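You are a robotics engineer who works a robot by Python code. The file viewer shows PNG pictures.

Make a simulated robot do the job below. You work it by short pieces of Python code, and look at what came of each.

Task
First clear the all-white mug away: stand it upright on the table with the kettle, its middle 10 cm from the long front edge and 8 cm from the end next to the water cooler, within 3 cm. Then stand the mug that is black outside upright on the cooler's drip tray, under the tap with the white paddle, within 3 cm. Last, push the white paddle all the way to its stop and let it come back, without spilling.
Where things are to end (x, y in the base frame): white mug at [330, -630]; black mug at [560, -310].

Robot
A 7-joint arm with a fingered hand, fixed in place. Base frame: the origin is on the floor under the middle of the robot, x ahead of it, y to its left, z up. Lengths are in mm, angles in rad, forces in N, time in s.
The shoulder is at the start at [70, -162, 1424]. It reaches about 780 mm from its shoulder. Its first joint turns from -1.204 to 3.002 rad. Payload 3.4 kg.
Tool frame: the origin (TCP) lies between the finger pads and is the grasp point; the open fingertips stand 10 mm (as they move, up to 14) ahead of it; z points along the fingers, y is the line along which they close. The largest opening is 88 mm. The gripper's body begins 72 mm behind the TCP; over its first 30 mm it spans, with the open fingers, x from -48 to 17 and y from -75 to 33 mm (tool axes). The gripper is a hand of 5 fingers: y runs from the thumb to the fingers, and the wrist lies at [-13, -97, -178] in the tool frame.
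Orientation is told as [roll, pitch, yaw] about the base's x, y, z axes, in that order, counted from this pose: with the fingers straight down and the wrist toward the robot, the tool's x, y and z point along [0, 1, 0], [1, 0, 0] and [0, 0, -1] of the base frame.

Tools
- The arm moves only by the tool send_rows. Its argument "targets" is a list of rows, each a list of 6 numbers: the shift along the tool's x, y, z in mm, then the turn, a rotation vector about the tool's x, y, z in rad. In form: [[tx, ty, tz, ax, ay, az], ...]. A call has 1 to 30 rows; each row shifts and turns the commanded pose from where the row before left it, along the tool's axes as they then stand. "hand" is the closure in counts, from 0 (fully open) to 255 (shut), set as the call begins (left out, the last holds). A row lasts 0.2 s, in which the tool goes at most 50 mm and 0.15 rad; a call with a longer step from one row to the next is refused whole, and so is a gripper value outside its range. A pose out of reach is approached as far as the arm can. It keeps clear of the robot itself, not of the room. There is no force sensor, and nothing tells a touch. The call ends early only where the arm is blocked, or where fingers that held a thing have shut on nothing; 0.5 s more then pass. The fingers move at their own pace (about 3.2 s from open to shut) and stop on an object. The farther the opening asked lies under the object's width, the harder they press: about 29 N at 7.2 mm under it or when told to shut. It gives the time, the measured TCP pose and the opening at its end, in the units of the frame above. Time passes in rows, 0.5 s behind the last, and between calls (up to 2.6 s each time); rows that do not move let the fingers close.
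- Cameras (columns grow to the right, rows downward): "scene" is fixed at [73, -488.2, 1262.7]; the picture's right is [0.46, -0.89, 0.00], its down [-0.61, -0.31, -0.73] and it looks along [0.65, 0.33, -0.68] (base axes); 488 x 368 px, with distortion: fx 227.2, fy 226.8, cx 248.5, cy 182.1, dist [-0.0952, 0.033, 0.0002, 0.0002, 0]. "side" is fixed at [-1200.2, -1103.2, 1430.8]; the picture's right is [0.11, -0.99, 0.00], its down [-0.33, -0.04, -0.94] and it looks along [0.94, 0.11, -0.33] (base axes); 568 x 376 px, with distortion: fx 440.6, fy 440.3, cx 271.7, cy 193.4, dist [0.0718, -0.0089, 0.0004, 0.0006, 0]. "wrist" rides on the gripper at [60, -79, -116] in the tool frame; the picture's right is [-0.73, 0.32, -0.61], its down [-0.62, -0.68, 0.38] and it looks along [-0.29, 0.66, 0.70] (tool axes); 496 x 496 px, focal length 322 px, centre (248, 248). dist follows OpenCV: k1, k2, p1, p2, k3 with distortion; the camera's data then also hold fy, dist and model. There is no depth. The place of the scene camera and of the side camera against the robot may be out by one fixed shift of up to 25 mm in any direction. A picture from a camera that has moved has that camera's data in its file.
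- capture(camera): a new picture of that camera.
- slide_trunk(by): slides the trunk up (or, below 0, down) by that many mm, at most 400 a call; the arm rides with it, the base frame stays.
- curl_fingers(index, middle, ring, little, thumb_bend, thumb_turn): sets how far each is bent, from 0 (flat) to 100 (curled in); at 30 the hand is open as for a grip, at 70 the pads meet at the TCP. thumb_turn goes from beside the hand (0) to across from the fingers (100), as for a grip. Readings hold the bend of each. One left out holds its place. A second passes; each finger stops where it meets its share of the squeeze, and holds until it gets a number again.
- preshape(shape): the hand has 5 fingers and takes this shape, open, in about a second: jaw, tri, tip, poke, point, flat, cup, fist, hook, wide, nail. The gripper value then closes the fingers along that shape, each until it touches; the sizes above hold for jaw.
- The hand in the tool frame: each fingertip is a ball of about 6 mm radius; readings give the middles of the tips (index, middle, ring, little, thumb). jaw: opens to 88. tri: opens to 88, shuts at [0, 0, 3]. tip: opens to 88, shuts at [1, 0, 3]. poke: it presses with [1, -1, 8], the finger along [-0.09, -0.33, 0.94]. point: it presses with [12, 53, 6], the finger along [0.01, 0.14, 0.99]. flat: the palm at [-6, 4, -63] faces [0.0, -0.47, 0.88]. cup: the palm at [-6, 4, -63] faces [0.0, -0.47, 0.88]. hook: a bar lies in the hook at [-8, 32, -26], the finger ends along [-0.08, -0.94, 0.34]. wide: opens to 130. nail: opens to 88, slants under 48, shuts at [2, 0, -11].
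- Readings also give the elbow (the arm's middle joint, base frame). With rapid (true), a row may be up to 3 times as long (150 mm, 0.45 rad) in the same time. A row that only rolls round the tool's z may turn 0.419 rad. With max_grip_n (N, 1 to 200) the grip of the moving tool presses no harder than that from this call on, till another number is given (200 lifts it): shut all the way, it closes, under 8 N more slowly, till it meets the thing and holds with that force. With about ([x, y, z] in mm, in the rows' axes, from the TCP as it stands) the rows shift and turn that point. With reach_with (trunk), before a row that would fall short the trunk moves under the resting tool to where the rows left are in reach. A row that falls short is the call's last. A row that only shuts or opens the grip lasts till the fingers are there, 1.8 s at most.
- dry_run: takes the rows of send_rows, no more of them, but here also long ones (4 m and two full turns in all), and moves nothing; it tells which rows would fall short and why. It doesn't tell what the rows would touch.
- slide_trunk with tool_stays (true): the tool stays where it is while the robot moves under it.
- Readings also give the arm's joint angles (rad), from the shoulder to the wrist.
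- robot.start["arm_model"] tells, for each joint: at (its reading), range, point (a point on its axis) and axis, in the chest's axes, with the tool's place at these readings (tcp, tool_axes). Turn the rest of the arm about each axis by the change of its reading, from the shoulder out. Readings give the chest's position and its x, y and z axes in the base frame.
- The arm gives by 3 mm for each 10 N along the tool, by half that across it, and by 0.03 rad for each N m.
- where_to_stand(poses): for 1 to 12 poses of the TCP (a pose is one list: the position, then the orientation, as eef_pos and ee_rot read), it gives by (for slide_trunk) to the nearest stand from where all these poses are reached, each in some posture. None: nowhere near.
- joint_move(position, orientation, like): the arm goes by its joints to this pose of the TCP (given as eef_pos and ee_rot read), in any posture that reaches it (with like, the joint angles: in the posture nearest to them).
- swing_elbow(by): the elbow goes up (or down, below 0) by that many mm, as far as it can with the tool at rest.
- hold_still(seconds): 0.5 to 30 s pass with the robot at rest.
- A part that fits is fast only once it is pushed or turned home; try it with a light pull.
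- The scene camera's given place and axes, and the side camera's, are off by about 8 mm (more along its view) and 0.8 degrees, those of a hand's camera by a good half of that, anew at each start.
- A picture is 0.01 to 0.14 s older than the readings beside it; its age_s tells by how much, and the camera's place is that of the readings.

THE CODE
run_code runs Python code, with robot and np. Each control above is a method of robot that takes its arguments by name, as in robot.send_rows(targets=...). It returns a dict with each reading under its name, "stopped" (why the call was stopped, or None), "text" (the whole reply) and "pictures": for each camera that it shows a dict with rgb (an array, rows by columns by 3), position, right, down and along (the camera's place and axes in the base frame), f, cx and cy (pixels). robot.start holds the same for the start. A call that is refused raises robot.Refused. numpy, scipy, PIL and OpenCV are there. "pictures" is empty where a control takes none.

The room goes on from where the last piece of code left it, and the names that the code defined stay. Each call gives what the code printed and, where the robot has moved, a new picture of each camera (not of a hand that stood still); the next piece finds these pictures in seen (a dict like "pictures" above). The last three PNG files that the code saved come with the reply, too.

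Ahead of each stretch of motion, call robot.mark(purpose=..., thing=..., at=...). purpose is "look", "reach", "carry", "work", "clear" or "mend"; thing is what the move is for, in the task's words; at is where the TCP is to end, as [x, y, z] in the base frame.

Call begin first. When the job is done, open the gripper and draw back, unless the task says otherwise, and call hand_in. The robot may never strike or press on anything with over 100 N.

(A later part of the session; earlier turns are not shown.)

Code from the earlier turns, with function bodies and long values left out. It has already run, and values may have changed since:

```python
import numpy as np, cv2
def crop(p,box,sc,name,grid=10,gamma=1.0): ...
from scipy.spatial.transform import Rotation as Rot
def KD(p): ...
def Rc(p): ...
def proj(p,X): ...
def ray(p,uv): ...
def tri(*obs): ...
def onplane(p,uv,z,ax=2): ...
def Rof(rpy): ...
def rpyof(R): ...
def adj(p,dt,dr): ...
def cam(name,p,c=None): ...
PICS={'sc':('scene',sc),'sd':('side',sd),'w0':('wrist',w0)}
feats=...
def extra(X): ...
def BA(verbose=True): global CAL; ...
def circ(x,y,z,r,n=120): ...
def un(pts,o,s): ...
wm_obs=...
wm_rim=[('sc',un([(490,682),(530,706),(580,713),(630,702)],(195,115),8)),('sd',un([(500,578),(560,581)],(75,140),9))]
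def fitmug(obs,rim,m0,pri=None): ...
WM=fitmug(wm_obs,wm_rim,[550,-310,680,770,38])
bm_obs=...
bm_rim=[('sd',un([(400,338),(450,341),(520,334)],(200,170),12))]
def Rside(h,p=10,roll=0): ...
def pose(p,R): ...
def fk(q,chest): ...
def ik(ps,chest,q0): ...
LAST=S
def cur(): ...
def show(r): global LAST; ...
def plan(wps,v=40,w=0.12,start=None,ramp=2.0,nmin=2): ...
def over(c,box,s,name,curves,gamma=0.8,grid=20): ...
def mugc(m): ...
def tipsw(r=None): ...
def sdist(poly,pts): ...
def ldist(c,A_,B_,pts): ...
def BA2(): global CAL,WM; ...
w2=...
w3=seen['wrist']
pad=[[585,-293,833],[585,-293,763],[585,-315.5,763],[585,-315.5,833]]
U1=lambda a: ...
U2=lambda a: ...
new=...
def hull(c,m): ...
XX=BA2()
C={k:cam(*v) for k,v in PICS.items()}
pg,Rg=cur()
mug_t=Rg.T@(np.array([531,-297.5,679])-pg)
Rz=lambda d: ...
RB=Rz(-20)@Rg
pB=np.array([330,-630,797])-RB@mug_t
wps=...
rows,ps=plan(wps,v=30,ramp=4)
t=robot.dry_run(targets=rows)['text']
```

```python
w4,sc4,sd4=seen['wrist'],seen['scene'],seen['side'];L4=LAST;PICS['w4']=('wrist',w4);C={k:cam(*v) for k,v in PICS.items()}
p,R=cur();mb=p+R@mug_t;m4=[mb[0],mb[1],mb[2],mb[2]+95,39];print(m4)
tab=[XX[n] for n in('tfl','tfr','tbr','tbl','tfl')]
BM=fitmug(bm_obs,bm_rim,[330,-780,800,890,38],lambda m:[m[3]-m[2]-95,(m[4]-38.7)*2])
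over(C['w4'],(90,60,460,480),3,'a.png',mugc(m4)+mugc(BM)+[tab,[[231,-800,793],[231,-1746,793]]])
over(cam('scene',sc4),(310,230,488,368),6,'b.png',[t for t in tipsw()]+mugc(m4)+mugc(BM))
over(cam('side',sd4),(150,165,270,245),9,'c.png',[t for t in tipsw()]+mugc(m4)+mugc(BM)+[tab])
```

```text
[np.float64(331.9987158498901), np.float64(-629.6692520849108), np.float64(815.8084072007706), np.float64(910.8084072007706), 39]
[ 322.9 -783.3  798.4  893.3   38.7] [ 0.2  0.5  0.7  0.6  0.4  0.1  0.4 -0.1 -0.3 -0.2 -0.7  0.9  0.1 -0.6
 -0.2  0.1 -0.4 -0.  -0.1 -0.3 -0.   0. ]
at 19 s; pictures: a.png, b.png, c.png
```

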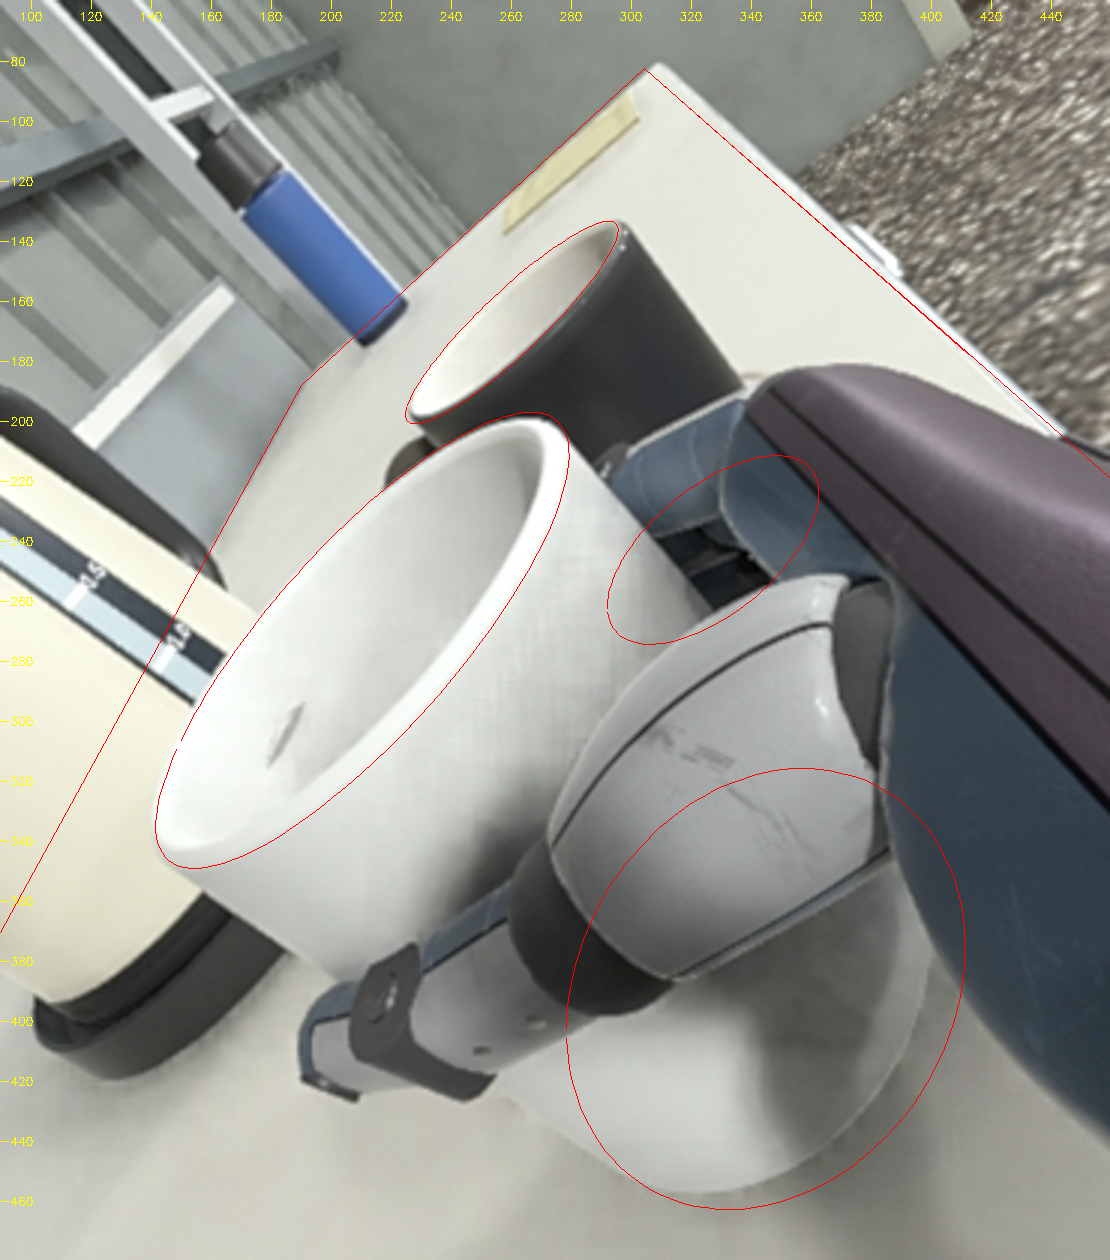

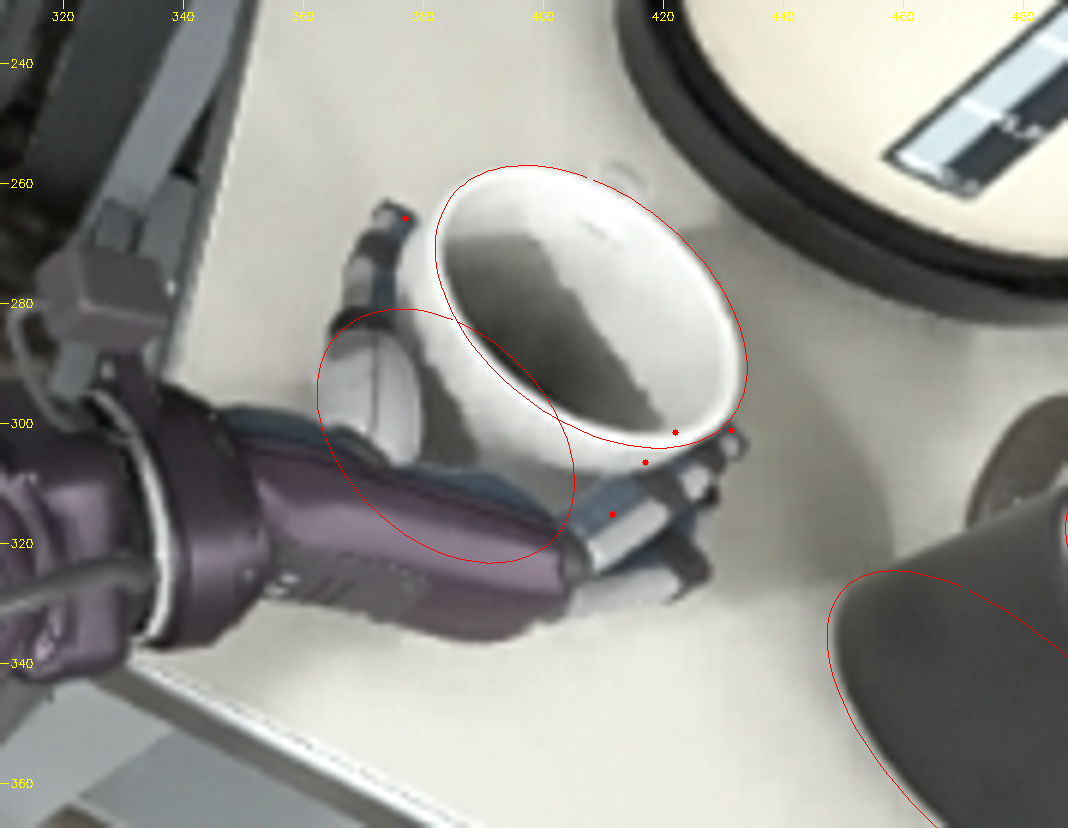

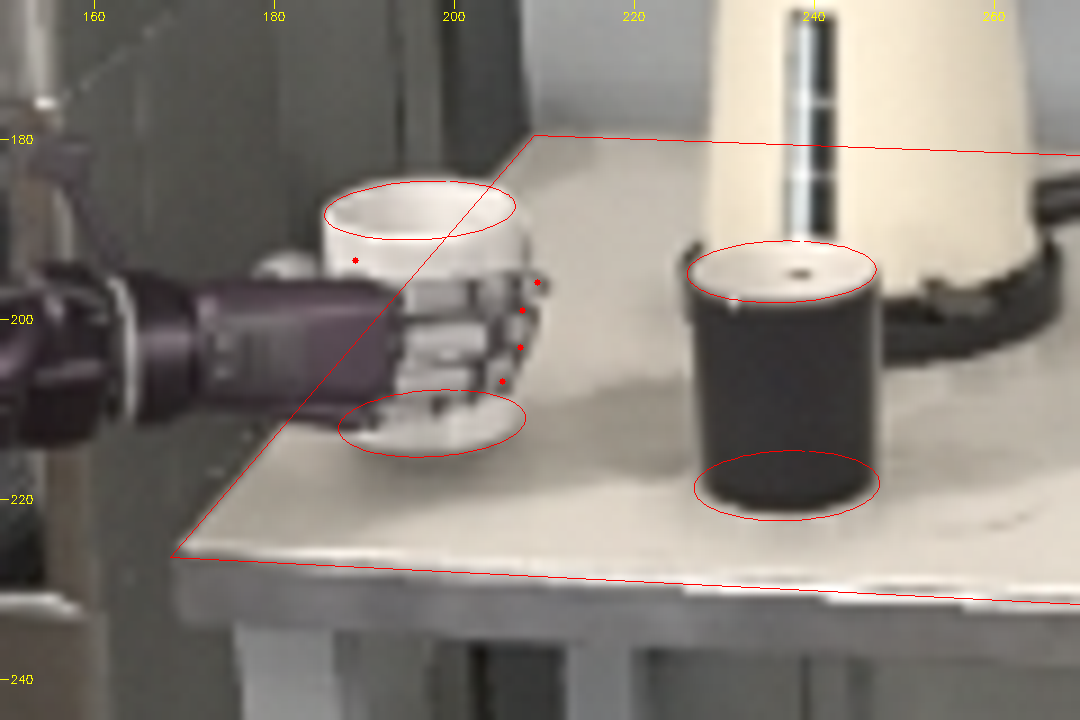

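```python
rows,ps=plan([([338.5,-634.8,859.3],RB)],v=8)
show(robot.send_rows(targets=rows))
w5=robot.capture(camera='wrist')['pictures']['wrist'];sd5=robot.capture(camera='side')['pictures']['side']
p,R=cur();mb=p+R@mug_t;m5=[mb[0],mb[1],mb[2],mb[2]+95,39];print(mb)
over(cam('wrist',w5),(90,60,460,480),3,'a.png',mugc(m5)+mugc(BM))
crop(sd5,(150,165,270,245),9,'b.png')
```

```text
t 20.3 pos [338.6, -633.7, 862.2] hpr [-20.13   6.    -0.12] w 74.5 stopped None
 q [-0.45, 0.616, 0.846, 1.904, -0.197, -0.705, 2.416] elbow [-15.6, -358.4, 799.1] chest [-0.9, -1.2, 1023.4]
 bend [33.0, 39.0, 39.0, 40.0, 36.0, 98.0] tips [[4.5, 45.9, 3.1], [-8.8, 39.3, 3.3], [-24.3, 39.8, 1.4], [-35.8, 40.5, -12.0], [0.3, -45.1, 2.1]]
[ 329.989 -629.575  799.896]
at 20 s; pictures: scene, wrist, side, a.png, b.png
```

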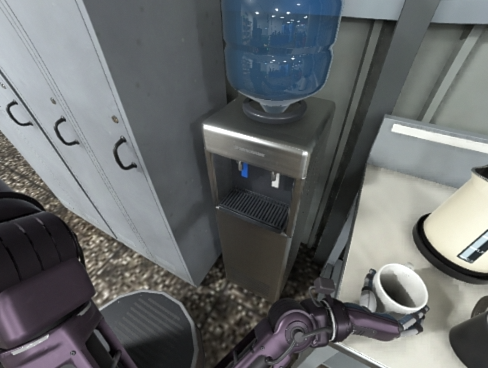

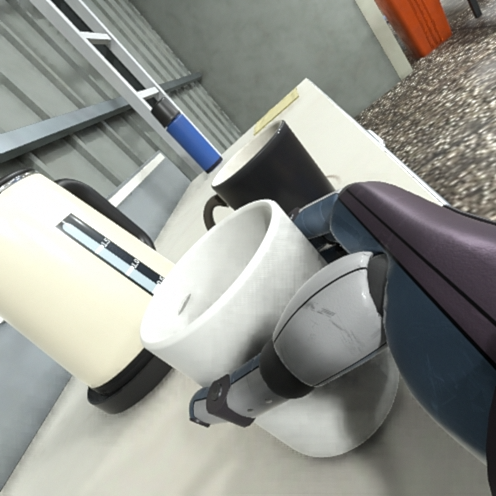

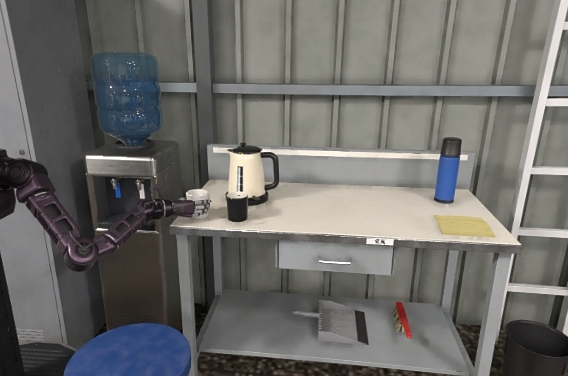

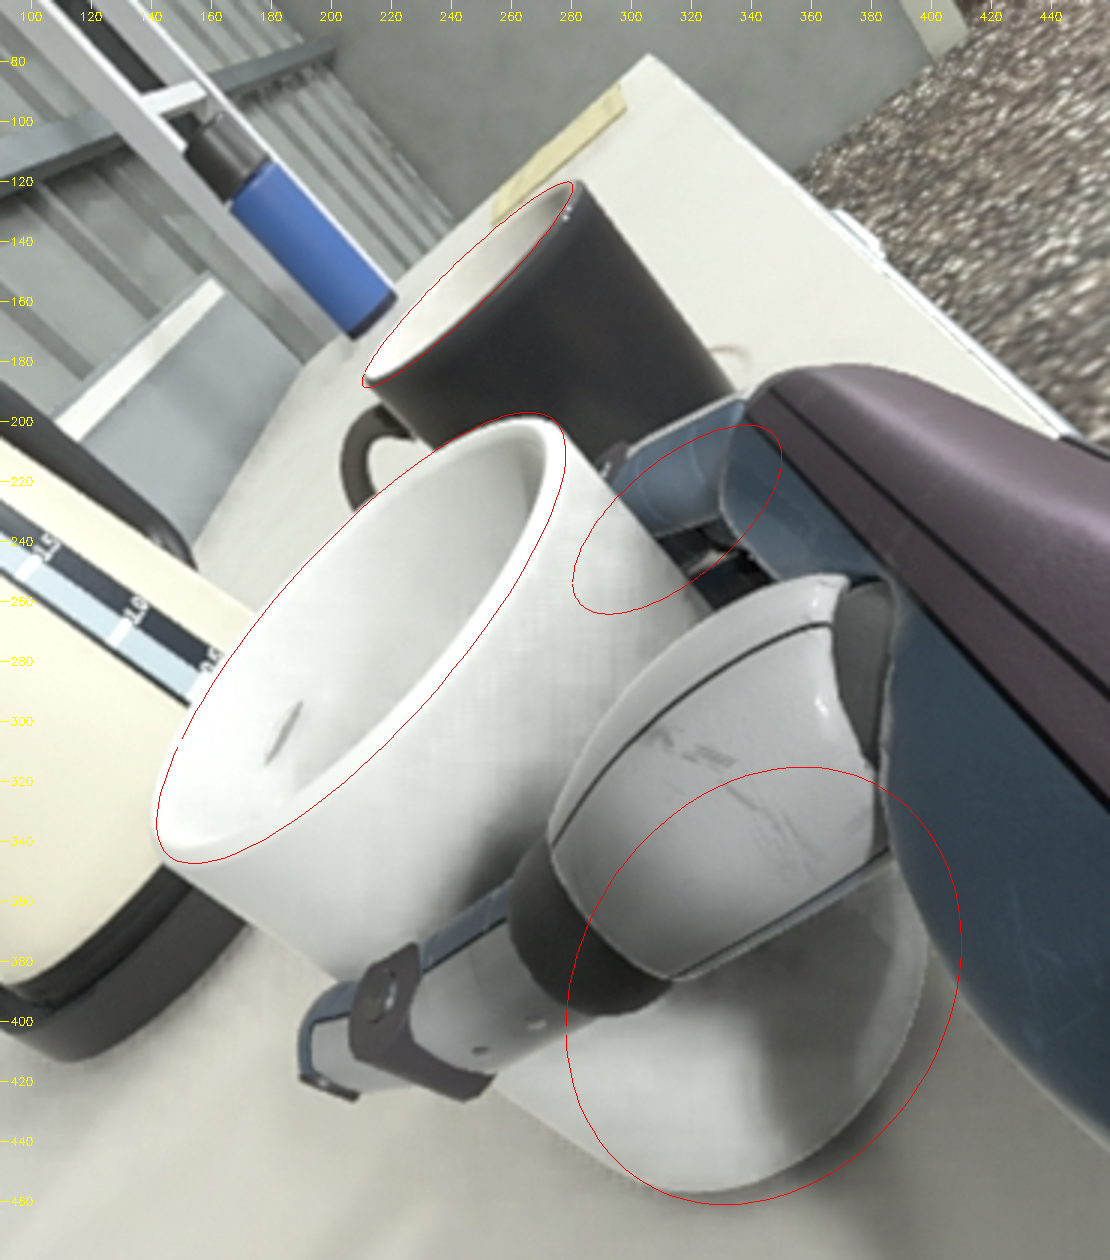

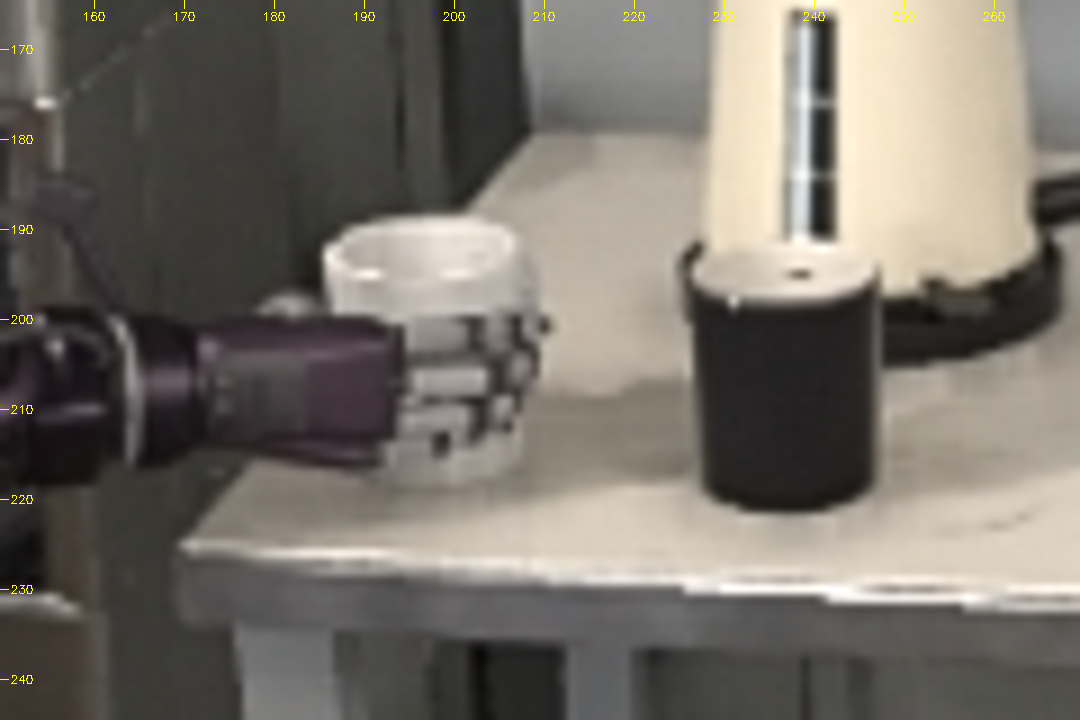

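```python
HB=np.array([[0,-57,-2,7],[0,-57,-25,8],[0,-55,-45,10],[0,-52,-70,15],[-13,-58,-120,31],[-13,-78,-150,33],[-13,-97,-178,45],[0,57,-1,7],[0,57,-20,8],[0,47,-42,8],[0,25,-65,12],[0,-10,-85,15]])
def clear2d(ps,c,r=39):
    return round(min((np.linalg.norm((HB[:,:3]@R.T+p)[:,:2]-c,axis=1)-HB[:,3]-r).min() for p,R in ps),1)
RC=Rside(-22,6);zc=np.array([np.cos(np.radians(-22)),np.sin(np.radians(-22)),0])
pC=np.array([322,-783.5,861])+9*zc
wps=[([292,-616.8,864],RB),([262,-628,866],RB),([240,-700,866],Rside(-21,6)),(pC-72*zc+[0,0,3],RC)]
rows,ps=plan(wps,v=28,ramp=2.5)
rows2,ps2=plan([(pC,RC)],start=wps[-1],v=10)
print(clear2d(ps,[330,-629.5]),clear2d(ps,BM[:2]),clear2d(ps2,[330,-629.5]),clear2d(ps2,BM[:2]))
print([clear2d([a],[330,-629.5]) for a in ps])
t=robot.dry_run(targets=rows+rows2)['text'];print(len(rows),t)
if t.startswith('every row') and clear2d(ps,[330,-629.5])>6:
    robot.mark(purpose='clear',thing='white mug',at=[265,-620,866])
    show(robot.send_rows(targets=[[0]*6],hand=55))
    robot.mark(purpose='reach',thing='black mug',at=pC.round().tolist())
    rows,ps=plan(wps,v=28,ramp=2.5)
    show(robot.send_rows(targets=rows))
```

```text
9.1 40.6 37.1 10.6
[np.float64(9.9), np.float64(10.6), np.float64(9.1), np.float64(22.5), np.float64(28.1), np.float64(26.3), np.float64(23.3), np.float64(25.7), np.float64(31.1), np.float64(37.2), np.float64(42.1), np.float64(44.0)]
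11 every row is in reach
fingertips at the last pose, as now bent (base frame): [[316.0, -832.0, 863.0], [318.0, -826.0, 849.0], [314.0, -824.0, 836.0], [300.0, -819.0, 824.0], [349.0, -747.0, 859.0]]
t 21.8 pos [338.6, -634.8, 859.0] hpr [-20.08   6.18  -0.12] w 102.7 stopped None
 q [-0.45, 0.616, 0.845, 1.899, -0.197, -0.703, 2.416] elbow [-18.4, -359.3, 798.4] chest [-0.8, -1.5, 1023.4]
 bend [26.0, 26.0, 25.0, 19.0, 2.0, 99.0] tips [[5.0, 55.7, -1.8], [-9.4, 57.1, -1.1], [-22.9, 56.7, -3.2], [-35.9, 55.0, -21.4], [-0.5, -56.5, -3.9]]
t 24.4 pos [261.3, -758.9, 865.3] hpr [-21.98   5.72   0.29] w 102.6 stopped None
 q [-0.646, 0.806, 1.042, 1.428, 0.026, -0.323, 2.438] elbow [-36.4, -401.2, 856.8] chest [-2.3, -2.6, 1024.2]
 bend [26.0, 26.0, 25.0, 19.0, 2.0, 99.0] tips [[5.0, 55.7, -1.8], [-9.4, 57.1, -1.1], [-22.9, 56.7, -3.2], [-35.9, 55.0, -21.4], [-0.5, -56.5, -3.9]]
at 24 s; pictures: scene, wrist, side
```

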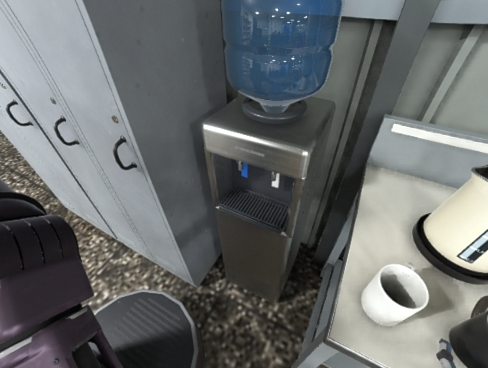

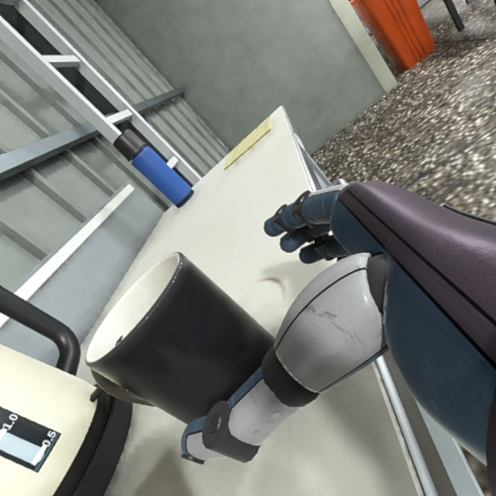

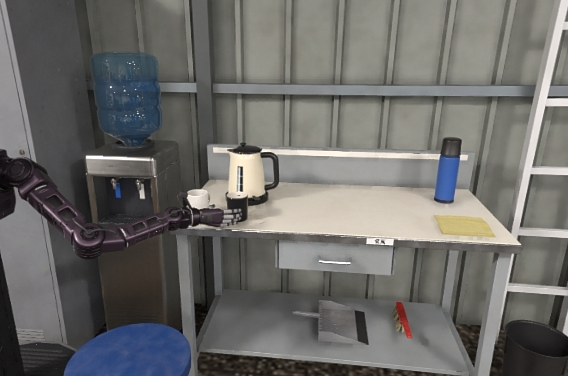

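```python
w6,sc6,sd6=seen['wrist'],seen['scene'],seen['side'];PICS['w5']=('wrist',w5);PICS['w6']=('wrist',w6);C={k:cam(*v) for k,v in PICS.items()}
over(C['w6'],(60,220,320,480),4,'a.png',mugc(BM),gamma=0.6)
over(cam('scene',sc6),(310,230,488,368),6,'b.png',[t for t in tipsw()]+mugc([330,-629.5,799,894,39])+mugc(BM))
crop(sc6,(195,115,315,245),8,'c.png',10,0.7)
```

```text
at 24 s; pictures: a.png, b.png, c.png
```

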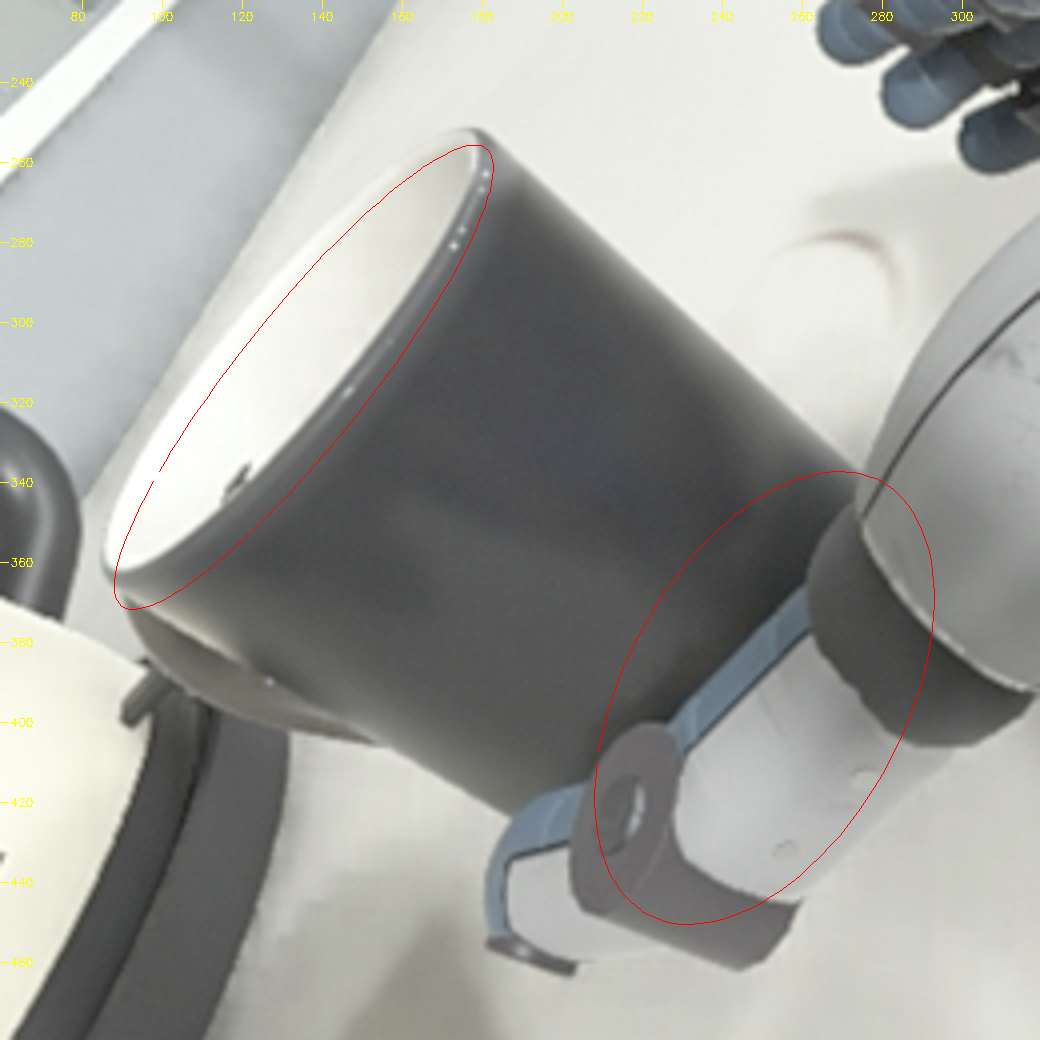

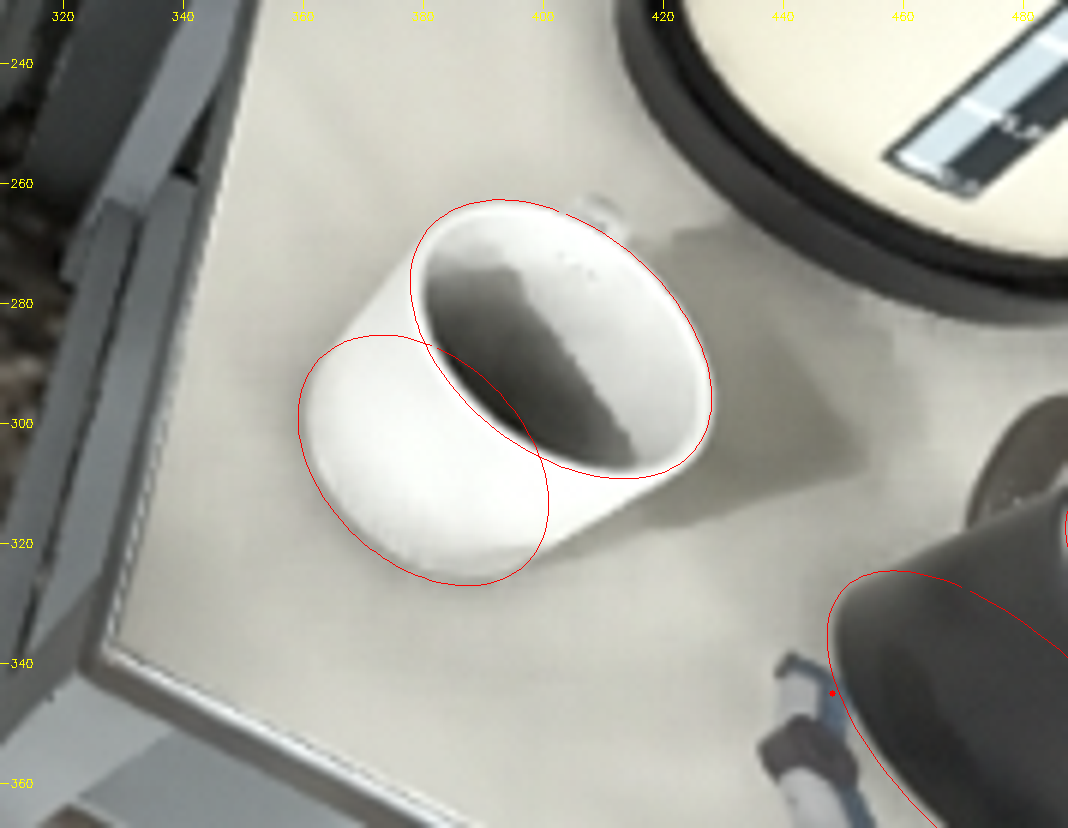

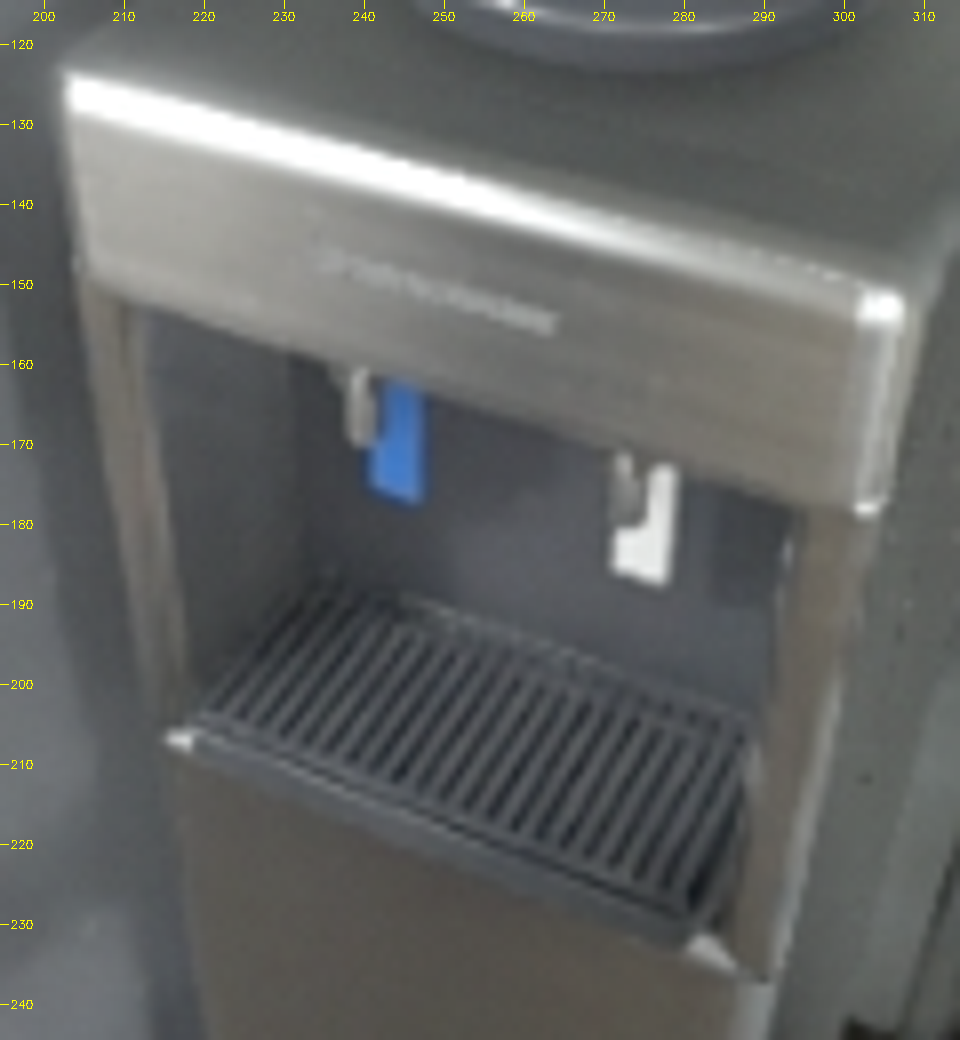

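```python
U6=lambda a:un(a,(60,220),4);U4=lambda a:un(a,(90,60),3)
obs=[('w6',U6([(485,133),(600,238),(720,348),(850,464),(103,565),(110,580),(270,678),(400,752),(510,815),(140,452),(240,312)])),
('w4',U4([(628,225),(690,308),(743,384),(410,416),(440,448)])),('w5',U4([(582,183),(660,288),(733,390),(365,382),(432,452)]))]
rim=[('w6',U6([(130,570),(240,492),(350,360),(440,232)])),('w4',U4([(430,415),(520,355),(600,262)]))]
BM2=fitmug(obs+bm_obs,rim,BM,lambda m:[m[3]-m[2]-95])
mk=tri((C['w6'],U6((238,482))),(C['sd'],un((468,305),(200,170),12)));print(mk)
mk=onplane(C['w6'],U6((238,482)),BM2[3]-15);print(mk,np.degrees(np.arctan2(mk[1]-BM2[1],mk[0]-BM2[0])))
yc_=RC[:,1]
pC=np.array([BM2[0],BM2[1],862.5])+9.5*zc+1.5*yc_;print(pC)
rows,ps=plan([(pC,RC)],v=20)
print(clear2d(ps,[330,-629.5]),clear2d(ps,BM2[:2]))
if np.linalg.norm(BM2[:2]-BM[:2])<6 and robot.dry_run(targets=rows)['text'].startswith('every'):
    robot.mark(purpose='reach',thing='black mug',at=pC.round().tolist())
    show(robot.send_rows(targets=rows))
    w7=robot.capture(camera='wrist')['pictures']['wrist']
    show(robot.send_rows(targets=[[0]*6],hand=255))
```

```text
[ 321.9 -783.4  800.3  896.8   38.4] [-1.7 -0.1  1.6  2.9 -1.   0.3  1.1  1.7  2.1 -2.2 -1.9 -1.9 -0.9  1.
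  0.2 -0.1 -1.7 -0.1  2.2 -0.2 -0.8  0.3  0.5  0.5  0.2 -0.  -0.3  0.1
 -0.2 -0.4  0.6 -1.7 -0.2 -0.8 -1.7 -1.  -0.5 -0.8 -1.4 -0.4  0.3 -0.4
 -2.7 -2.8 -2.3  1.5]
(array([ 353.8, -785.3,  882.8]), [[1.7, 0.6], [0.0, -0.3]])
[ 360.  -790.3  881.8] -10.261343634895617
[ 330.123 -788.348  862.5  ]
38.1 9.7
t 25.9 pos [332.2, -788.7, 861.8] hpr [-22.01   5.89   0.06] w 102.6 stopped None
 q [-0.311, 0.951, 0.819, 1.145, -0.037, -0.281, 2.4] elbow [40.1, -423.6, 862.8] chest [-2.0, -2.7, 1024.2]
 bend [26.0, 26.0, 25.0, 19.0, 2.0, 99.0] tips [[5.0, 55.7, -1.8], [-9.4, 57.1, -1.1], [-22.9, 56.7, -3.2], [-35.9, 55.0, -21.4], [-0.5, -56.5, -3.9]]
t 27.8 pos [332.4, -788.9, 861.7] hpr [-22.02   5.89  -0.06] w 74.0 stopped None
 q [-0.305, 0.949, 0.817, 1.141, -0.042, -0.281, 2.398] elbow [39.8, -426.2, 865.9] chest [-2.2, -2.6, 1024.2]
 bend [35.0, 39.0, 38.0, 32.0, 36.0, 97.0] tips [[4.5, 43.8, 2.9], [-8.3, 40.6, 3.9], [-23.6, 41.8, 0.4], [-35.9, 47.4, -15.6], [0.5, -43.3, 3.0]]
at 28 s; pictures: scene, wrist, side
```

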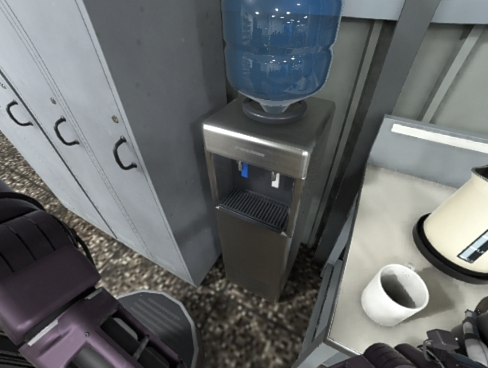

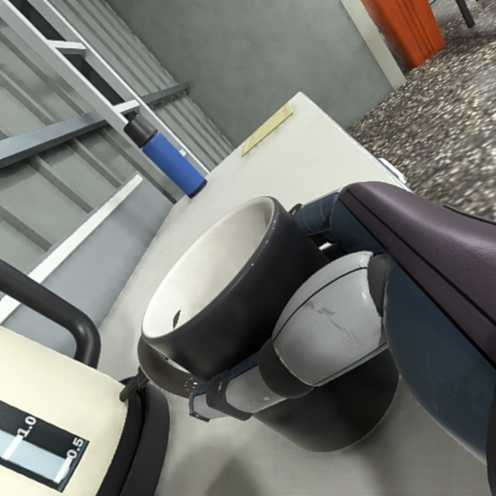

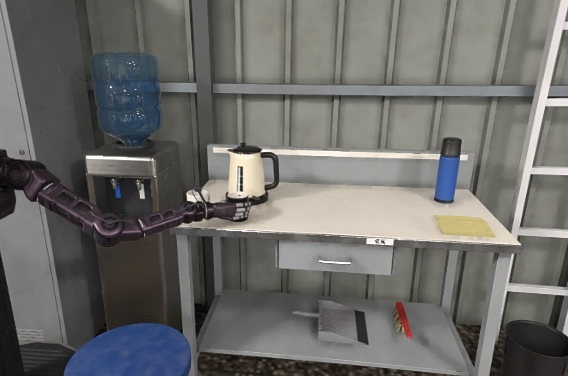

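```python
w8=seen['wrist'];PICS['w8']=('wrist',w8);C={k:cam(*v) for k,v in PICS.items()};L8=LAST
over(C['w8'],(90,160,420,480),3,'a.png',mugc(BM2),gamma=0.6)
for y in(BM2[1]+3,BM2[1]-3): print([(onplane(C['w5'],U4(a),y,1)-[BM2[0],BM2[1],BM2[3]]).round(1).tolist() for a in[(383,406),(355,425),(340,462),(350,505)]])
pg2,Rg2=cur()
mug_t2=Rg2.T@(np.array([BM2[0],BM2[1],800.3])-pg2);print(mug_t2)
RD=Rz(37)@Rg2;pD=np.array([541.5,-304,679.5])-RD@mug_t2;print(pD)
wps=[([329,-786,935],Rg2),([330,-740,982],Rz(1)@Rg2),([342,-600,990],Rz(9)@Rg2),([365,-450,935],Rz(20)@Rg2),([395,-340,810],Rz(31)@Rg2),([440,-304,757],Rz(36)@Rg2),([pD[0]-32,pD[1],pD[2]+7],RD)]
rows,ps=plan(wps,v=34,ramp=4)
for p,R in ps:
    m=p+R@mug_t2;print(m.round(),round(np.linalg.norm(m[:2]-[330,-629.5])-78),clear2d([(p,R)],[330,-629.5]))
print(len(rows),robot.dry_run(targets=rows+plan([(pD,RD)],start=wps[-1])[0])['text'])
```

```text
[[41.4, 3.0, -13.4], [51.9, 3.0, -12.2], [64.0, 3.0, -17.5], [72.4, 3.0, -29.7]]
[[43.8, -3.0, -14.6], [54.5, -3.0, -13.3], [66.9, -3.0, -18.9], [75.4, -3.0, -31.3]]
[-62.287  -1.218  -5.455]
[ 553.215 -302.061  740.9  ]
[ 322. -783.  800.] 76 36.5
[ 322. -783.  805.] 76 36.8
[ 321. -783.  817.] 76 37.4
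[ 320. -783.  838.] 76 38.1
[ 319. -781.  868.] 74 38.0
[ 319. -768.  898.] 61 29.5
[ 319. -741.  919.] 34 5.3
[ 321. -708.  924.] 1 -25.2
[ 323. -675.  926.] -32 -34.9
[ 326. -641.  928.] -65 -1.7
[ 329. -608.  929.] -57 -8.1
[ 333. -575.  927.] -23 -40.9
[ 337. -543.  919.] 9 -17.0
[ 342. -512.  908.] 40 14.1
[ 347. -482.  893.] 70 43.3
[ 352. -453.  877.] 100 71.9
[ 358. -427.  857.] 127 98.9
[ 362. -404.  833.] 150 122.5
[ 367. -383.  807.] 171 144.0
[ 373. -363.  781.] 192 164.5
[ 381. -345.  754.] 212 185.1
[ 394. -326.  729.] 232 206.4
[ 412. -311.  705.] 251 225.5
[ 442. -305.  692.] 265 239.5
[ 471. -304.  688.] 277 251.3
[ 493. -304.  687.] 286 259.0
[ 505. -304.  687.] 292 264.1
[ 510. -304.  686.] 294 265.9
27 would fall short: row 16 (row 16: joint 4 at its end (1 is at the shoulder); short by 23.0 mm and 0.035 rad; another posture of the arm reaches the last pose; with reach_with the robot looks for a place from which the rows are in reach)
fingertips at the last pose, as now bent (base frame): [[567.0, -344.0, 745.0], [565.0, -340.0, 731.0], [561.0, -344.0, 717.0], [546.0, -353.0, 706.0], [544.0, -260.0, 741.0]]
at 28 s; pictures: scene, wrist, side, a.png
```

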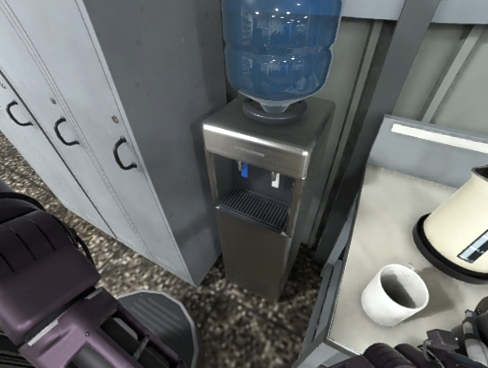

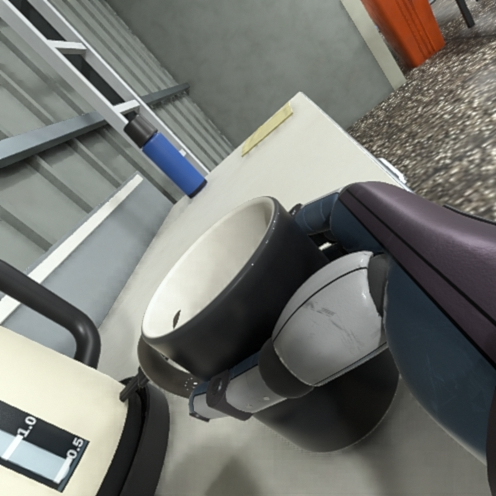

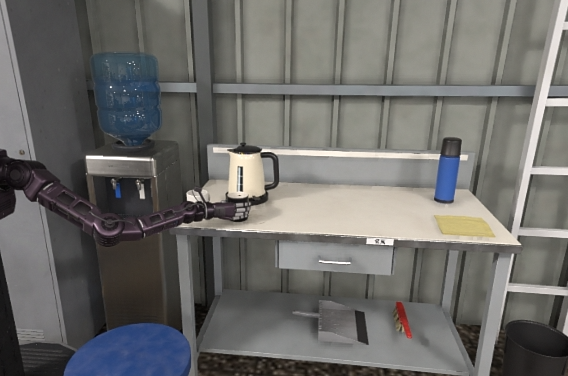

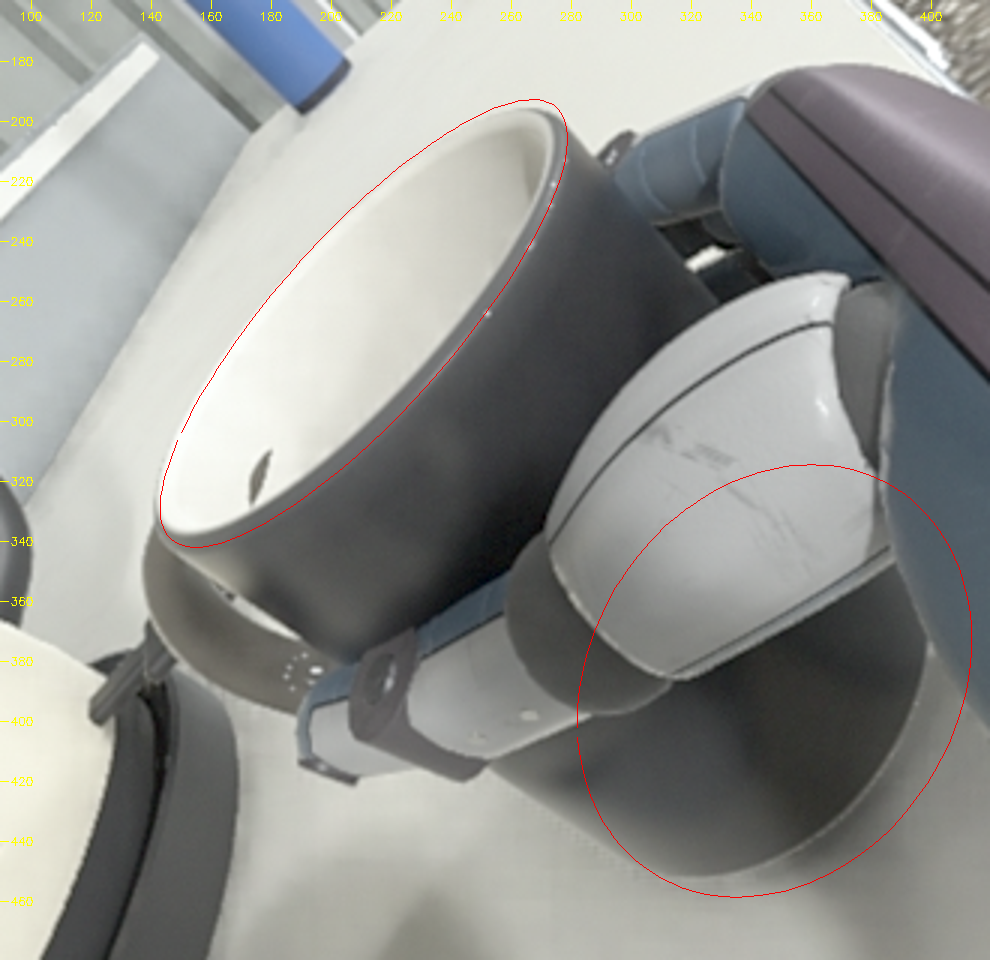

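```python
mug_t2=np.array([-62.8,-1.0,-3.8])
pD=np.array([541.5,-304,679.0])-RD@mug_t2;print(pD)
wps=[([331,-787,940],Rg2),([335,-740,986],Rz(1)@Rg2),([365,-600,990],Rz(7)@Rg2),([398,-460,925],Rz(16)@Rg2),([415,-345,805],Rz(28)@Rg2),([445,-304,757],Rz(35)@Rg2),([pD[0]-30,pD[1],pD[2]+7],RD)]
rows,ps=plan(wps,v=33,ramp=4)
t=robot.dry_run(targets=(rows+plan([(pD,RD)],start=wps[-1])[0])[:30])['text'];print(len(rows),t)
if t.startswith('every') and len(rows)<=30:
    robot.mark(purpose='carry',thing='black mug',at=pD.round().tolist())
    show(robot.send_rows(targets=rows))
```

```text
[ 551.619 -302.262  741.08 ]
28 every row is in reach
fingertips at the last pose, as now bent (base frame): [[559.0, -344.0, 747.0], [557.0, -340.0, 733.0], [553.0, -344.0, 719.0], [538.0, -353.0, 708.0], [536.0, -260.0, 743.0]]
t 34.8 pos [519.8, -302.1, 748.3] hpr [14.83  6.35  0.  ] w 83.8 stopped None
 q [-0.129, 0.328, 0.037, 1.902, -0.709, -0.541, 2.522] elbow [60.5, -259.9, 727.9] chest [-0.1, -2.6, 1022.2]
 bend [33.0, 41.0, 40.0, 40.0, 36.0, 98.0] tips [[4.9, 44.8, 4.0], [-8.8, 37.8, 3.7], [-22.8, 38.8, 1.0], [-36.0, 40.4, -12.0], [0.1, -46.1, 2.0]]
at 35 s; pictures: scene, wrist, side
```

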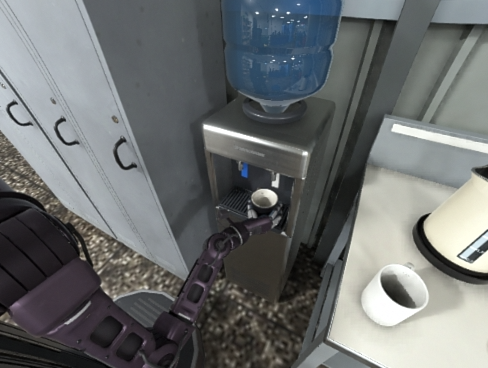

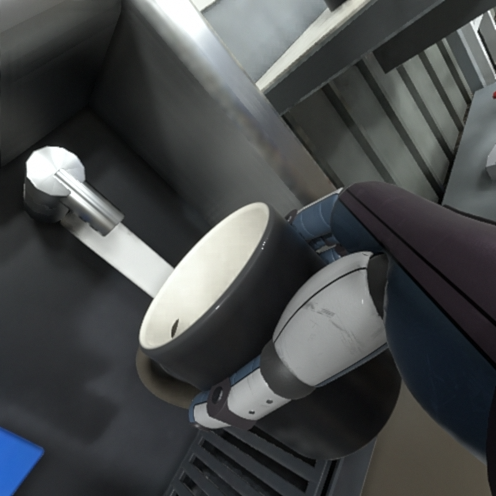

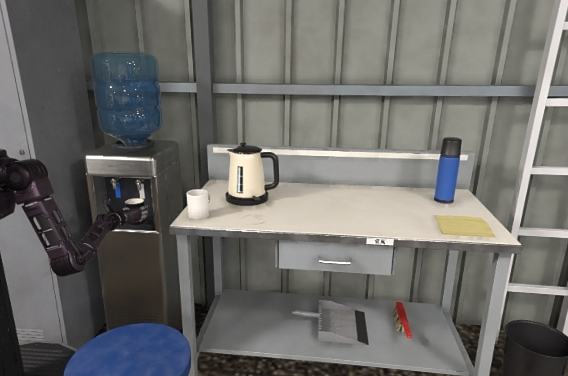

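```python
w9,sc9=seen['wrist'],seen['scene'];PICS['w9']=('wrist',w9);C={k:cam(*v) for k,v in PICS.items()};L9=LAST
p,R=cur();mb=p+R@(mug_t2+[0,-2.5,0]);m9=[mb[0],mb[1],mb[2],mb[2]+95,38.6];print(mb)
pad=[[585,-294.5,835.6],[585,-294.5,766],[585,-317.5,766],[585,-317.5,835.6]]
over(C['w9'],(0,80,420,496),3,'a.png',mugc(m9)+[circ(*XX['wsp'],7),pad,[XX['bpl'],XX['bpr']],XX['btc'],XX['tapf']],gamma=.6)
over(cam('scene',sc9),(190,150,310,250),8,'b.png',[t for t in tipsw()]+mugc(m9)+[pad])
```

```text
[ 508.541 -301.46   686.305]
at 35 s; pictures: a.png, b.png
```

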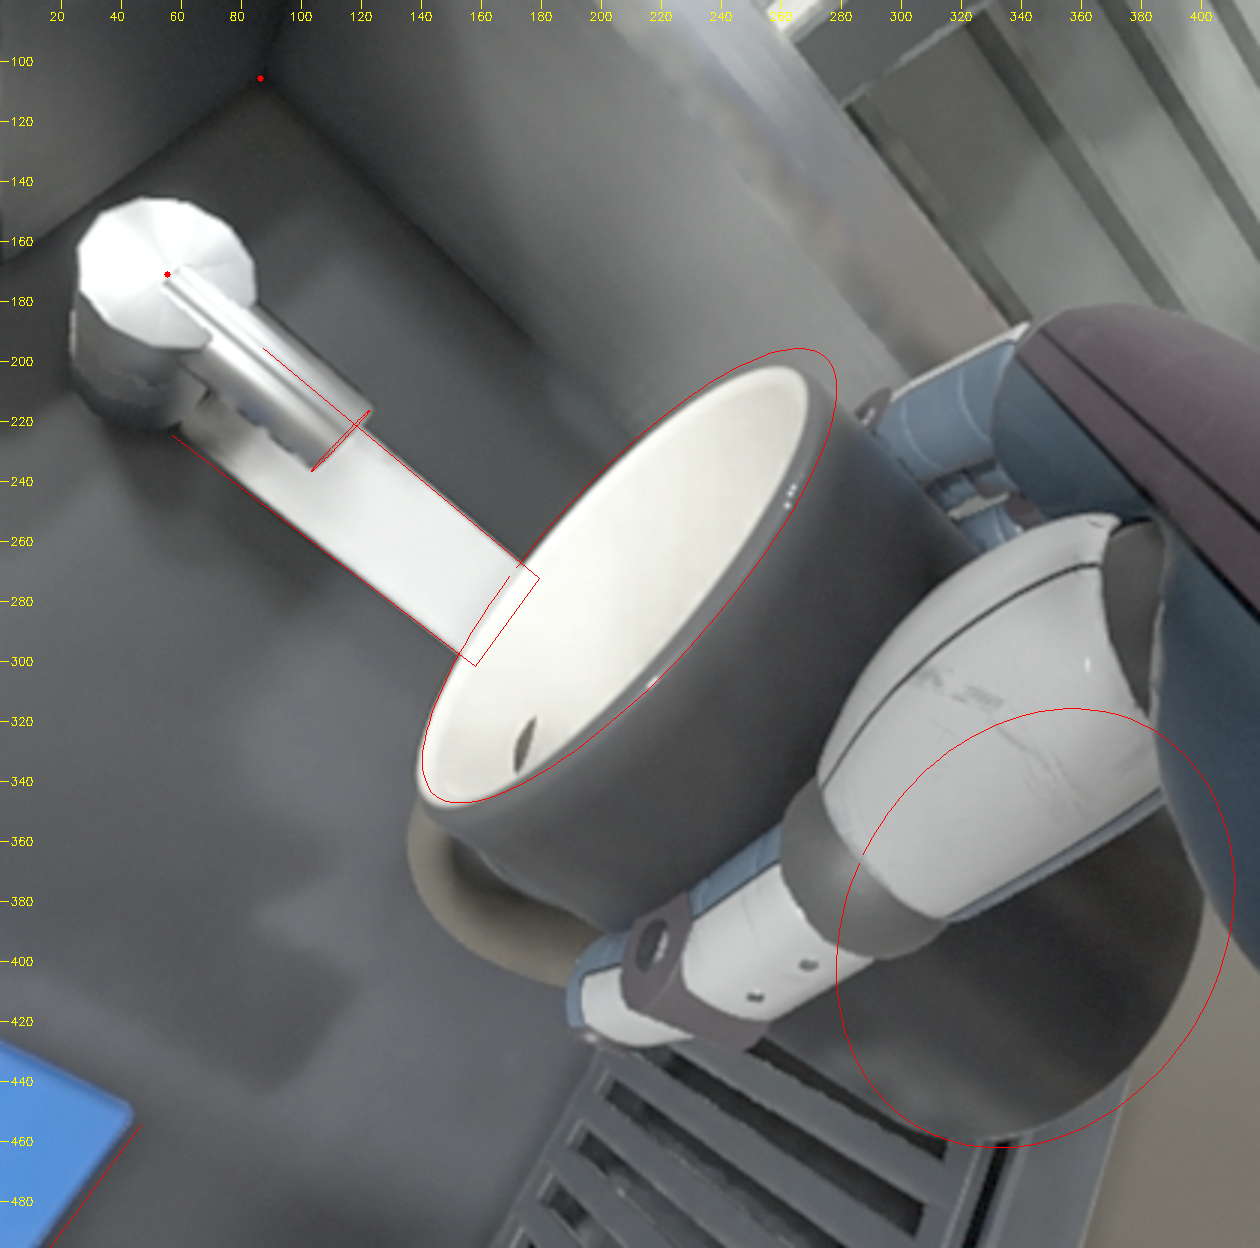

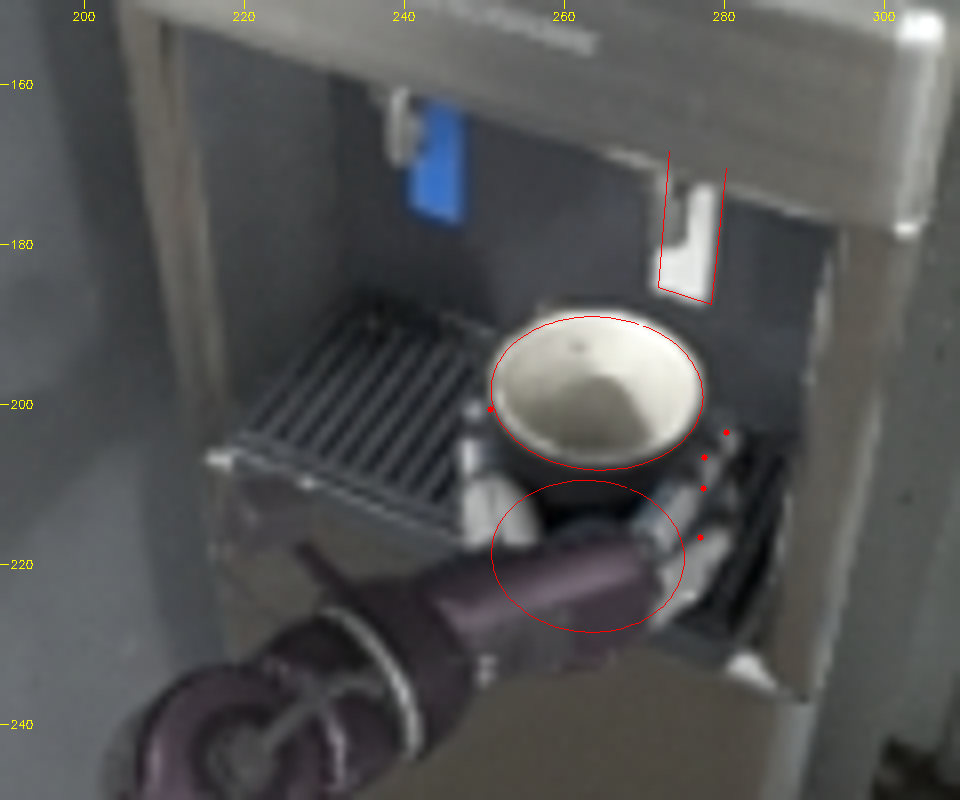

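```python
RD2=Rside(15,5.9)
rows,ps=plan([([545,-304,746.5],RD2),([552,-304.5,744],RD2),([552.3,-304.5,739.8],RD2)],v=9,ramp=2.5)
print(len(rows))
show(robot.send_rows(targets=rows))
w10=robot.capture(camera='wrist')['pictures']['wrist'];sc10=robot.capture(camera='scene')['pictures']['scene']
p,R=cur();mb=p+R@(mug_t2+[0,-3,0]);m10=[mb[0],mb[1],mb[2],mb[2]+95,38.6];print(mb)
over(cam('wrist',w10),(0,60,420,496),3,'a.png',mugc(m10)+[circ(*XX['wsp'],7),pad,[XX['bpl'],XX['bpr']],XX['btc'],XX['tapf']],gamma=.6)
over(cam('scene',sc10),(190,150,310,250),8,'b.png',[t for t in tipsw()]+mugc(m10)+[pad])
```

```text
7
t 36.6 pos [551.4, -305.0, 741.0] hpr [15.29  5.6   0.06] w 83.9 stopped None
 q [-0.023, 0.3, 0.037, 1.763, -0.726, -0.475, 2.522] elbow [89.8, -253.1, 728.7] chest [-0.6, -2.5, 1022.3]
 bend [33.0, 41.0, 40.0, 42.0, 36.0, 98.0] tips [[4.9, 44.8, 4.0], [-8.8, 37.8, 3.7], [-22.8, 38.8, 1.0], [-35.6, 39.4, -12.2], [0.1, -46.1, 2.0]]
[ 540.766 -303.695  678.875]
at 38 s; pictures: scene, wrist, side, a.png, b.png
```

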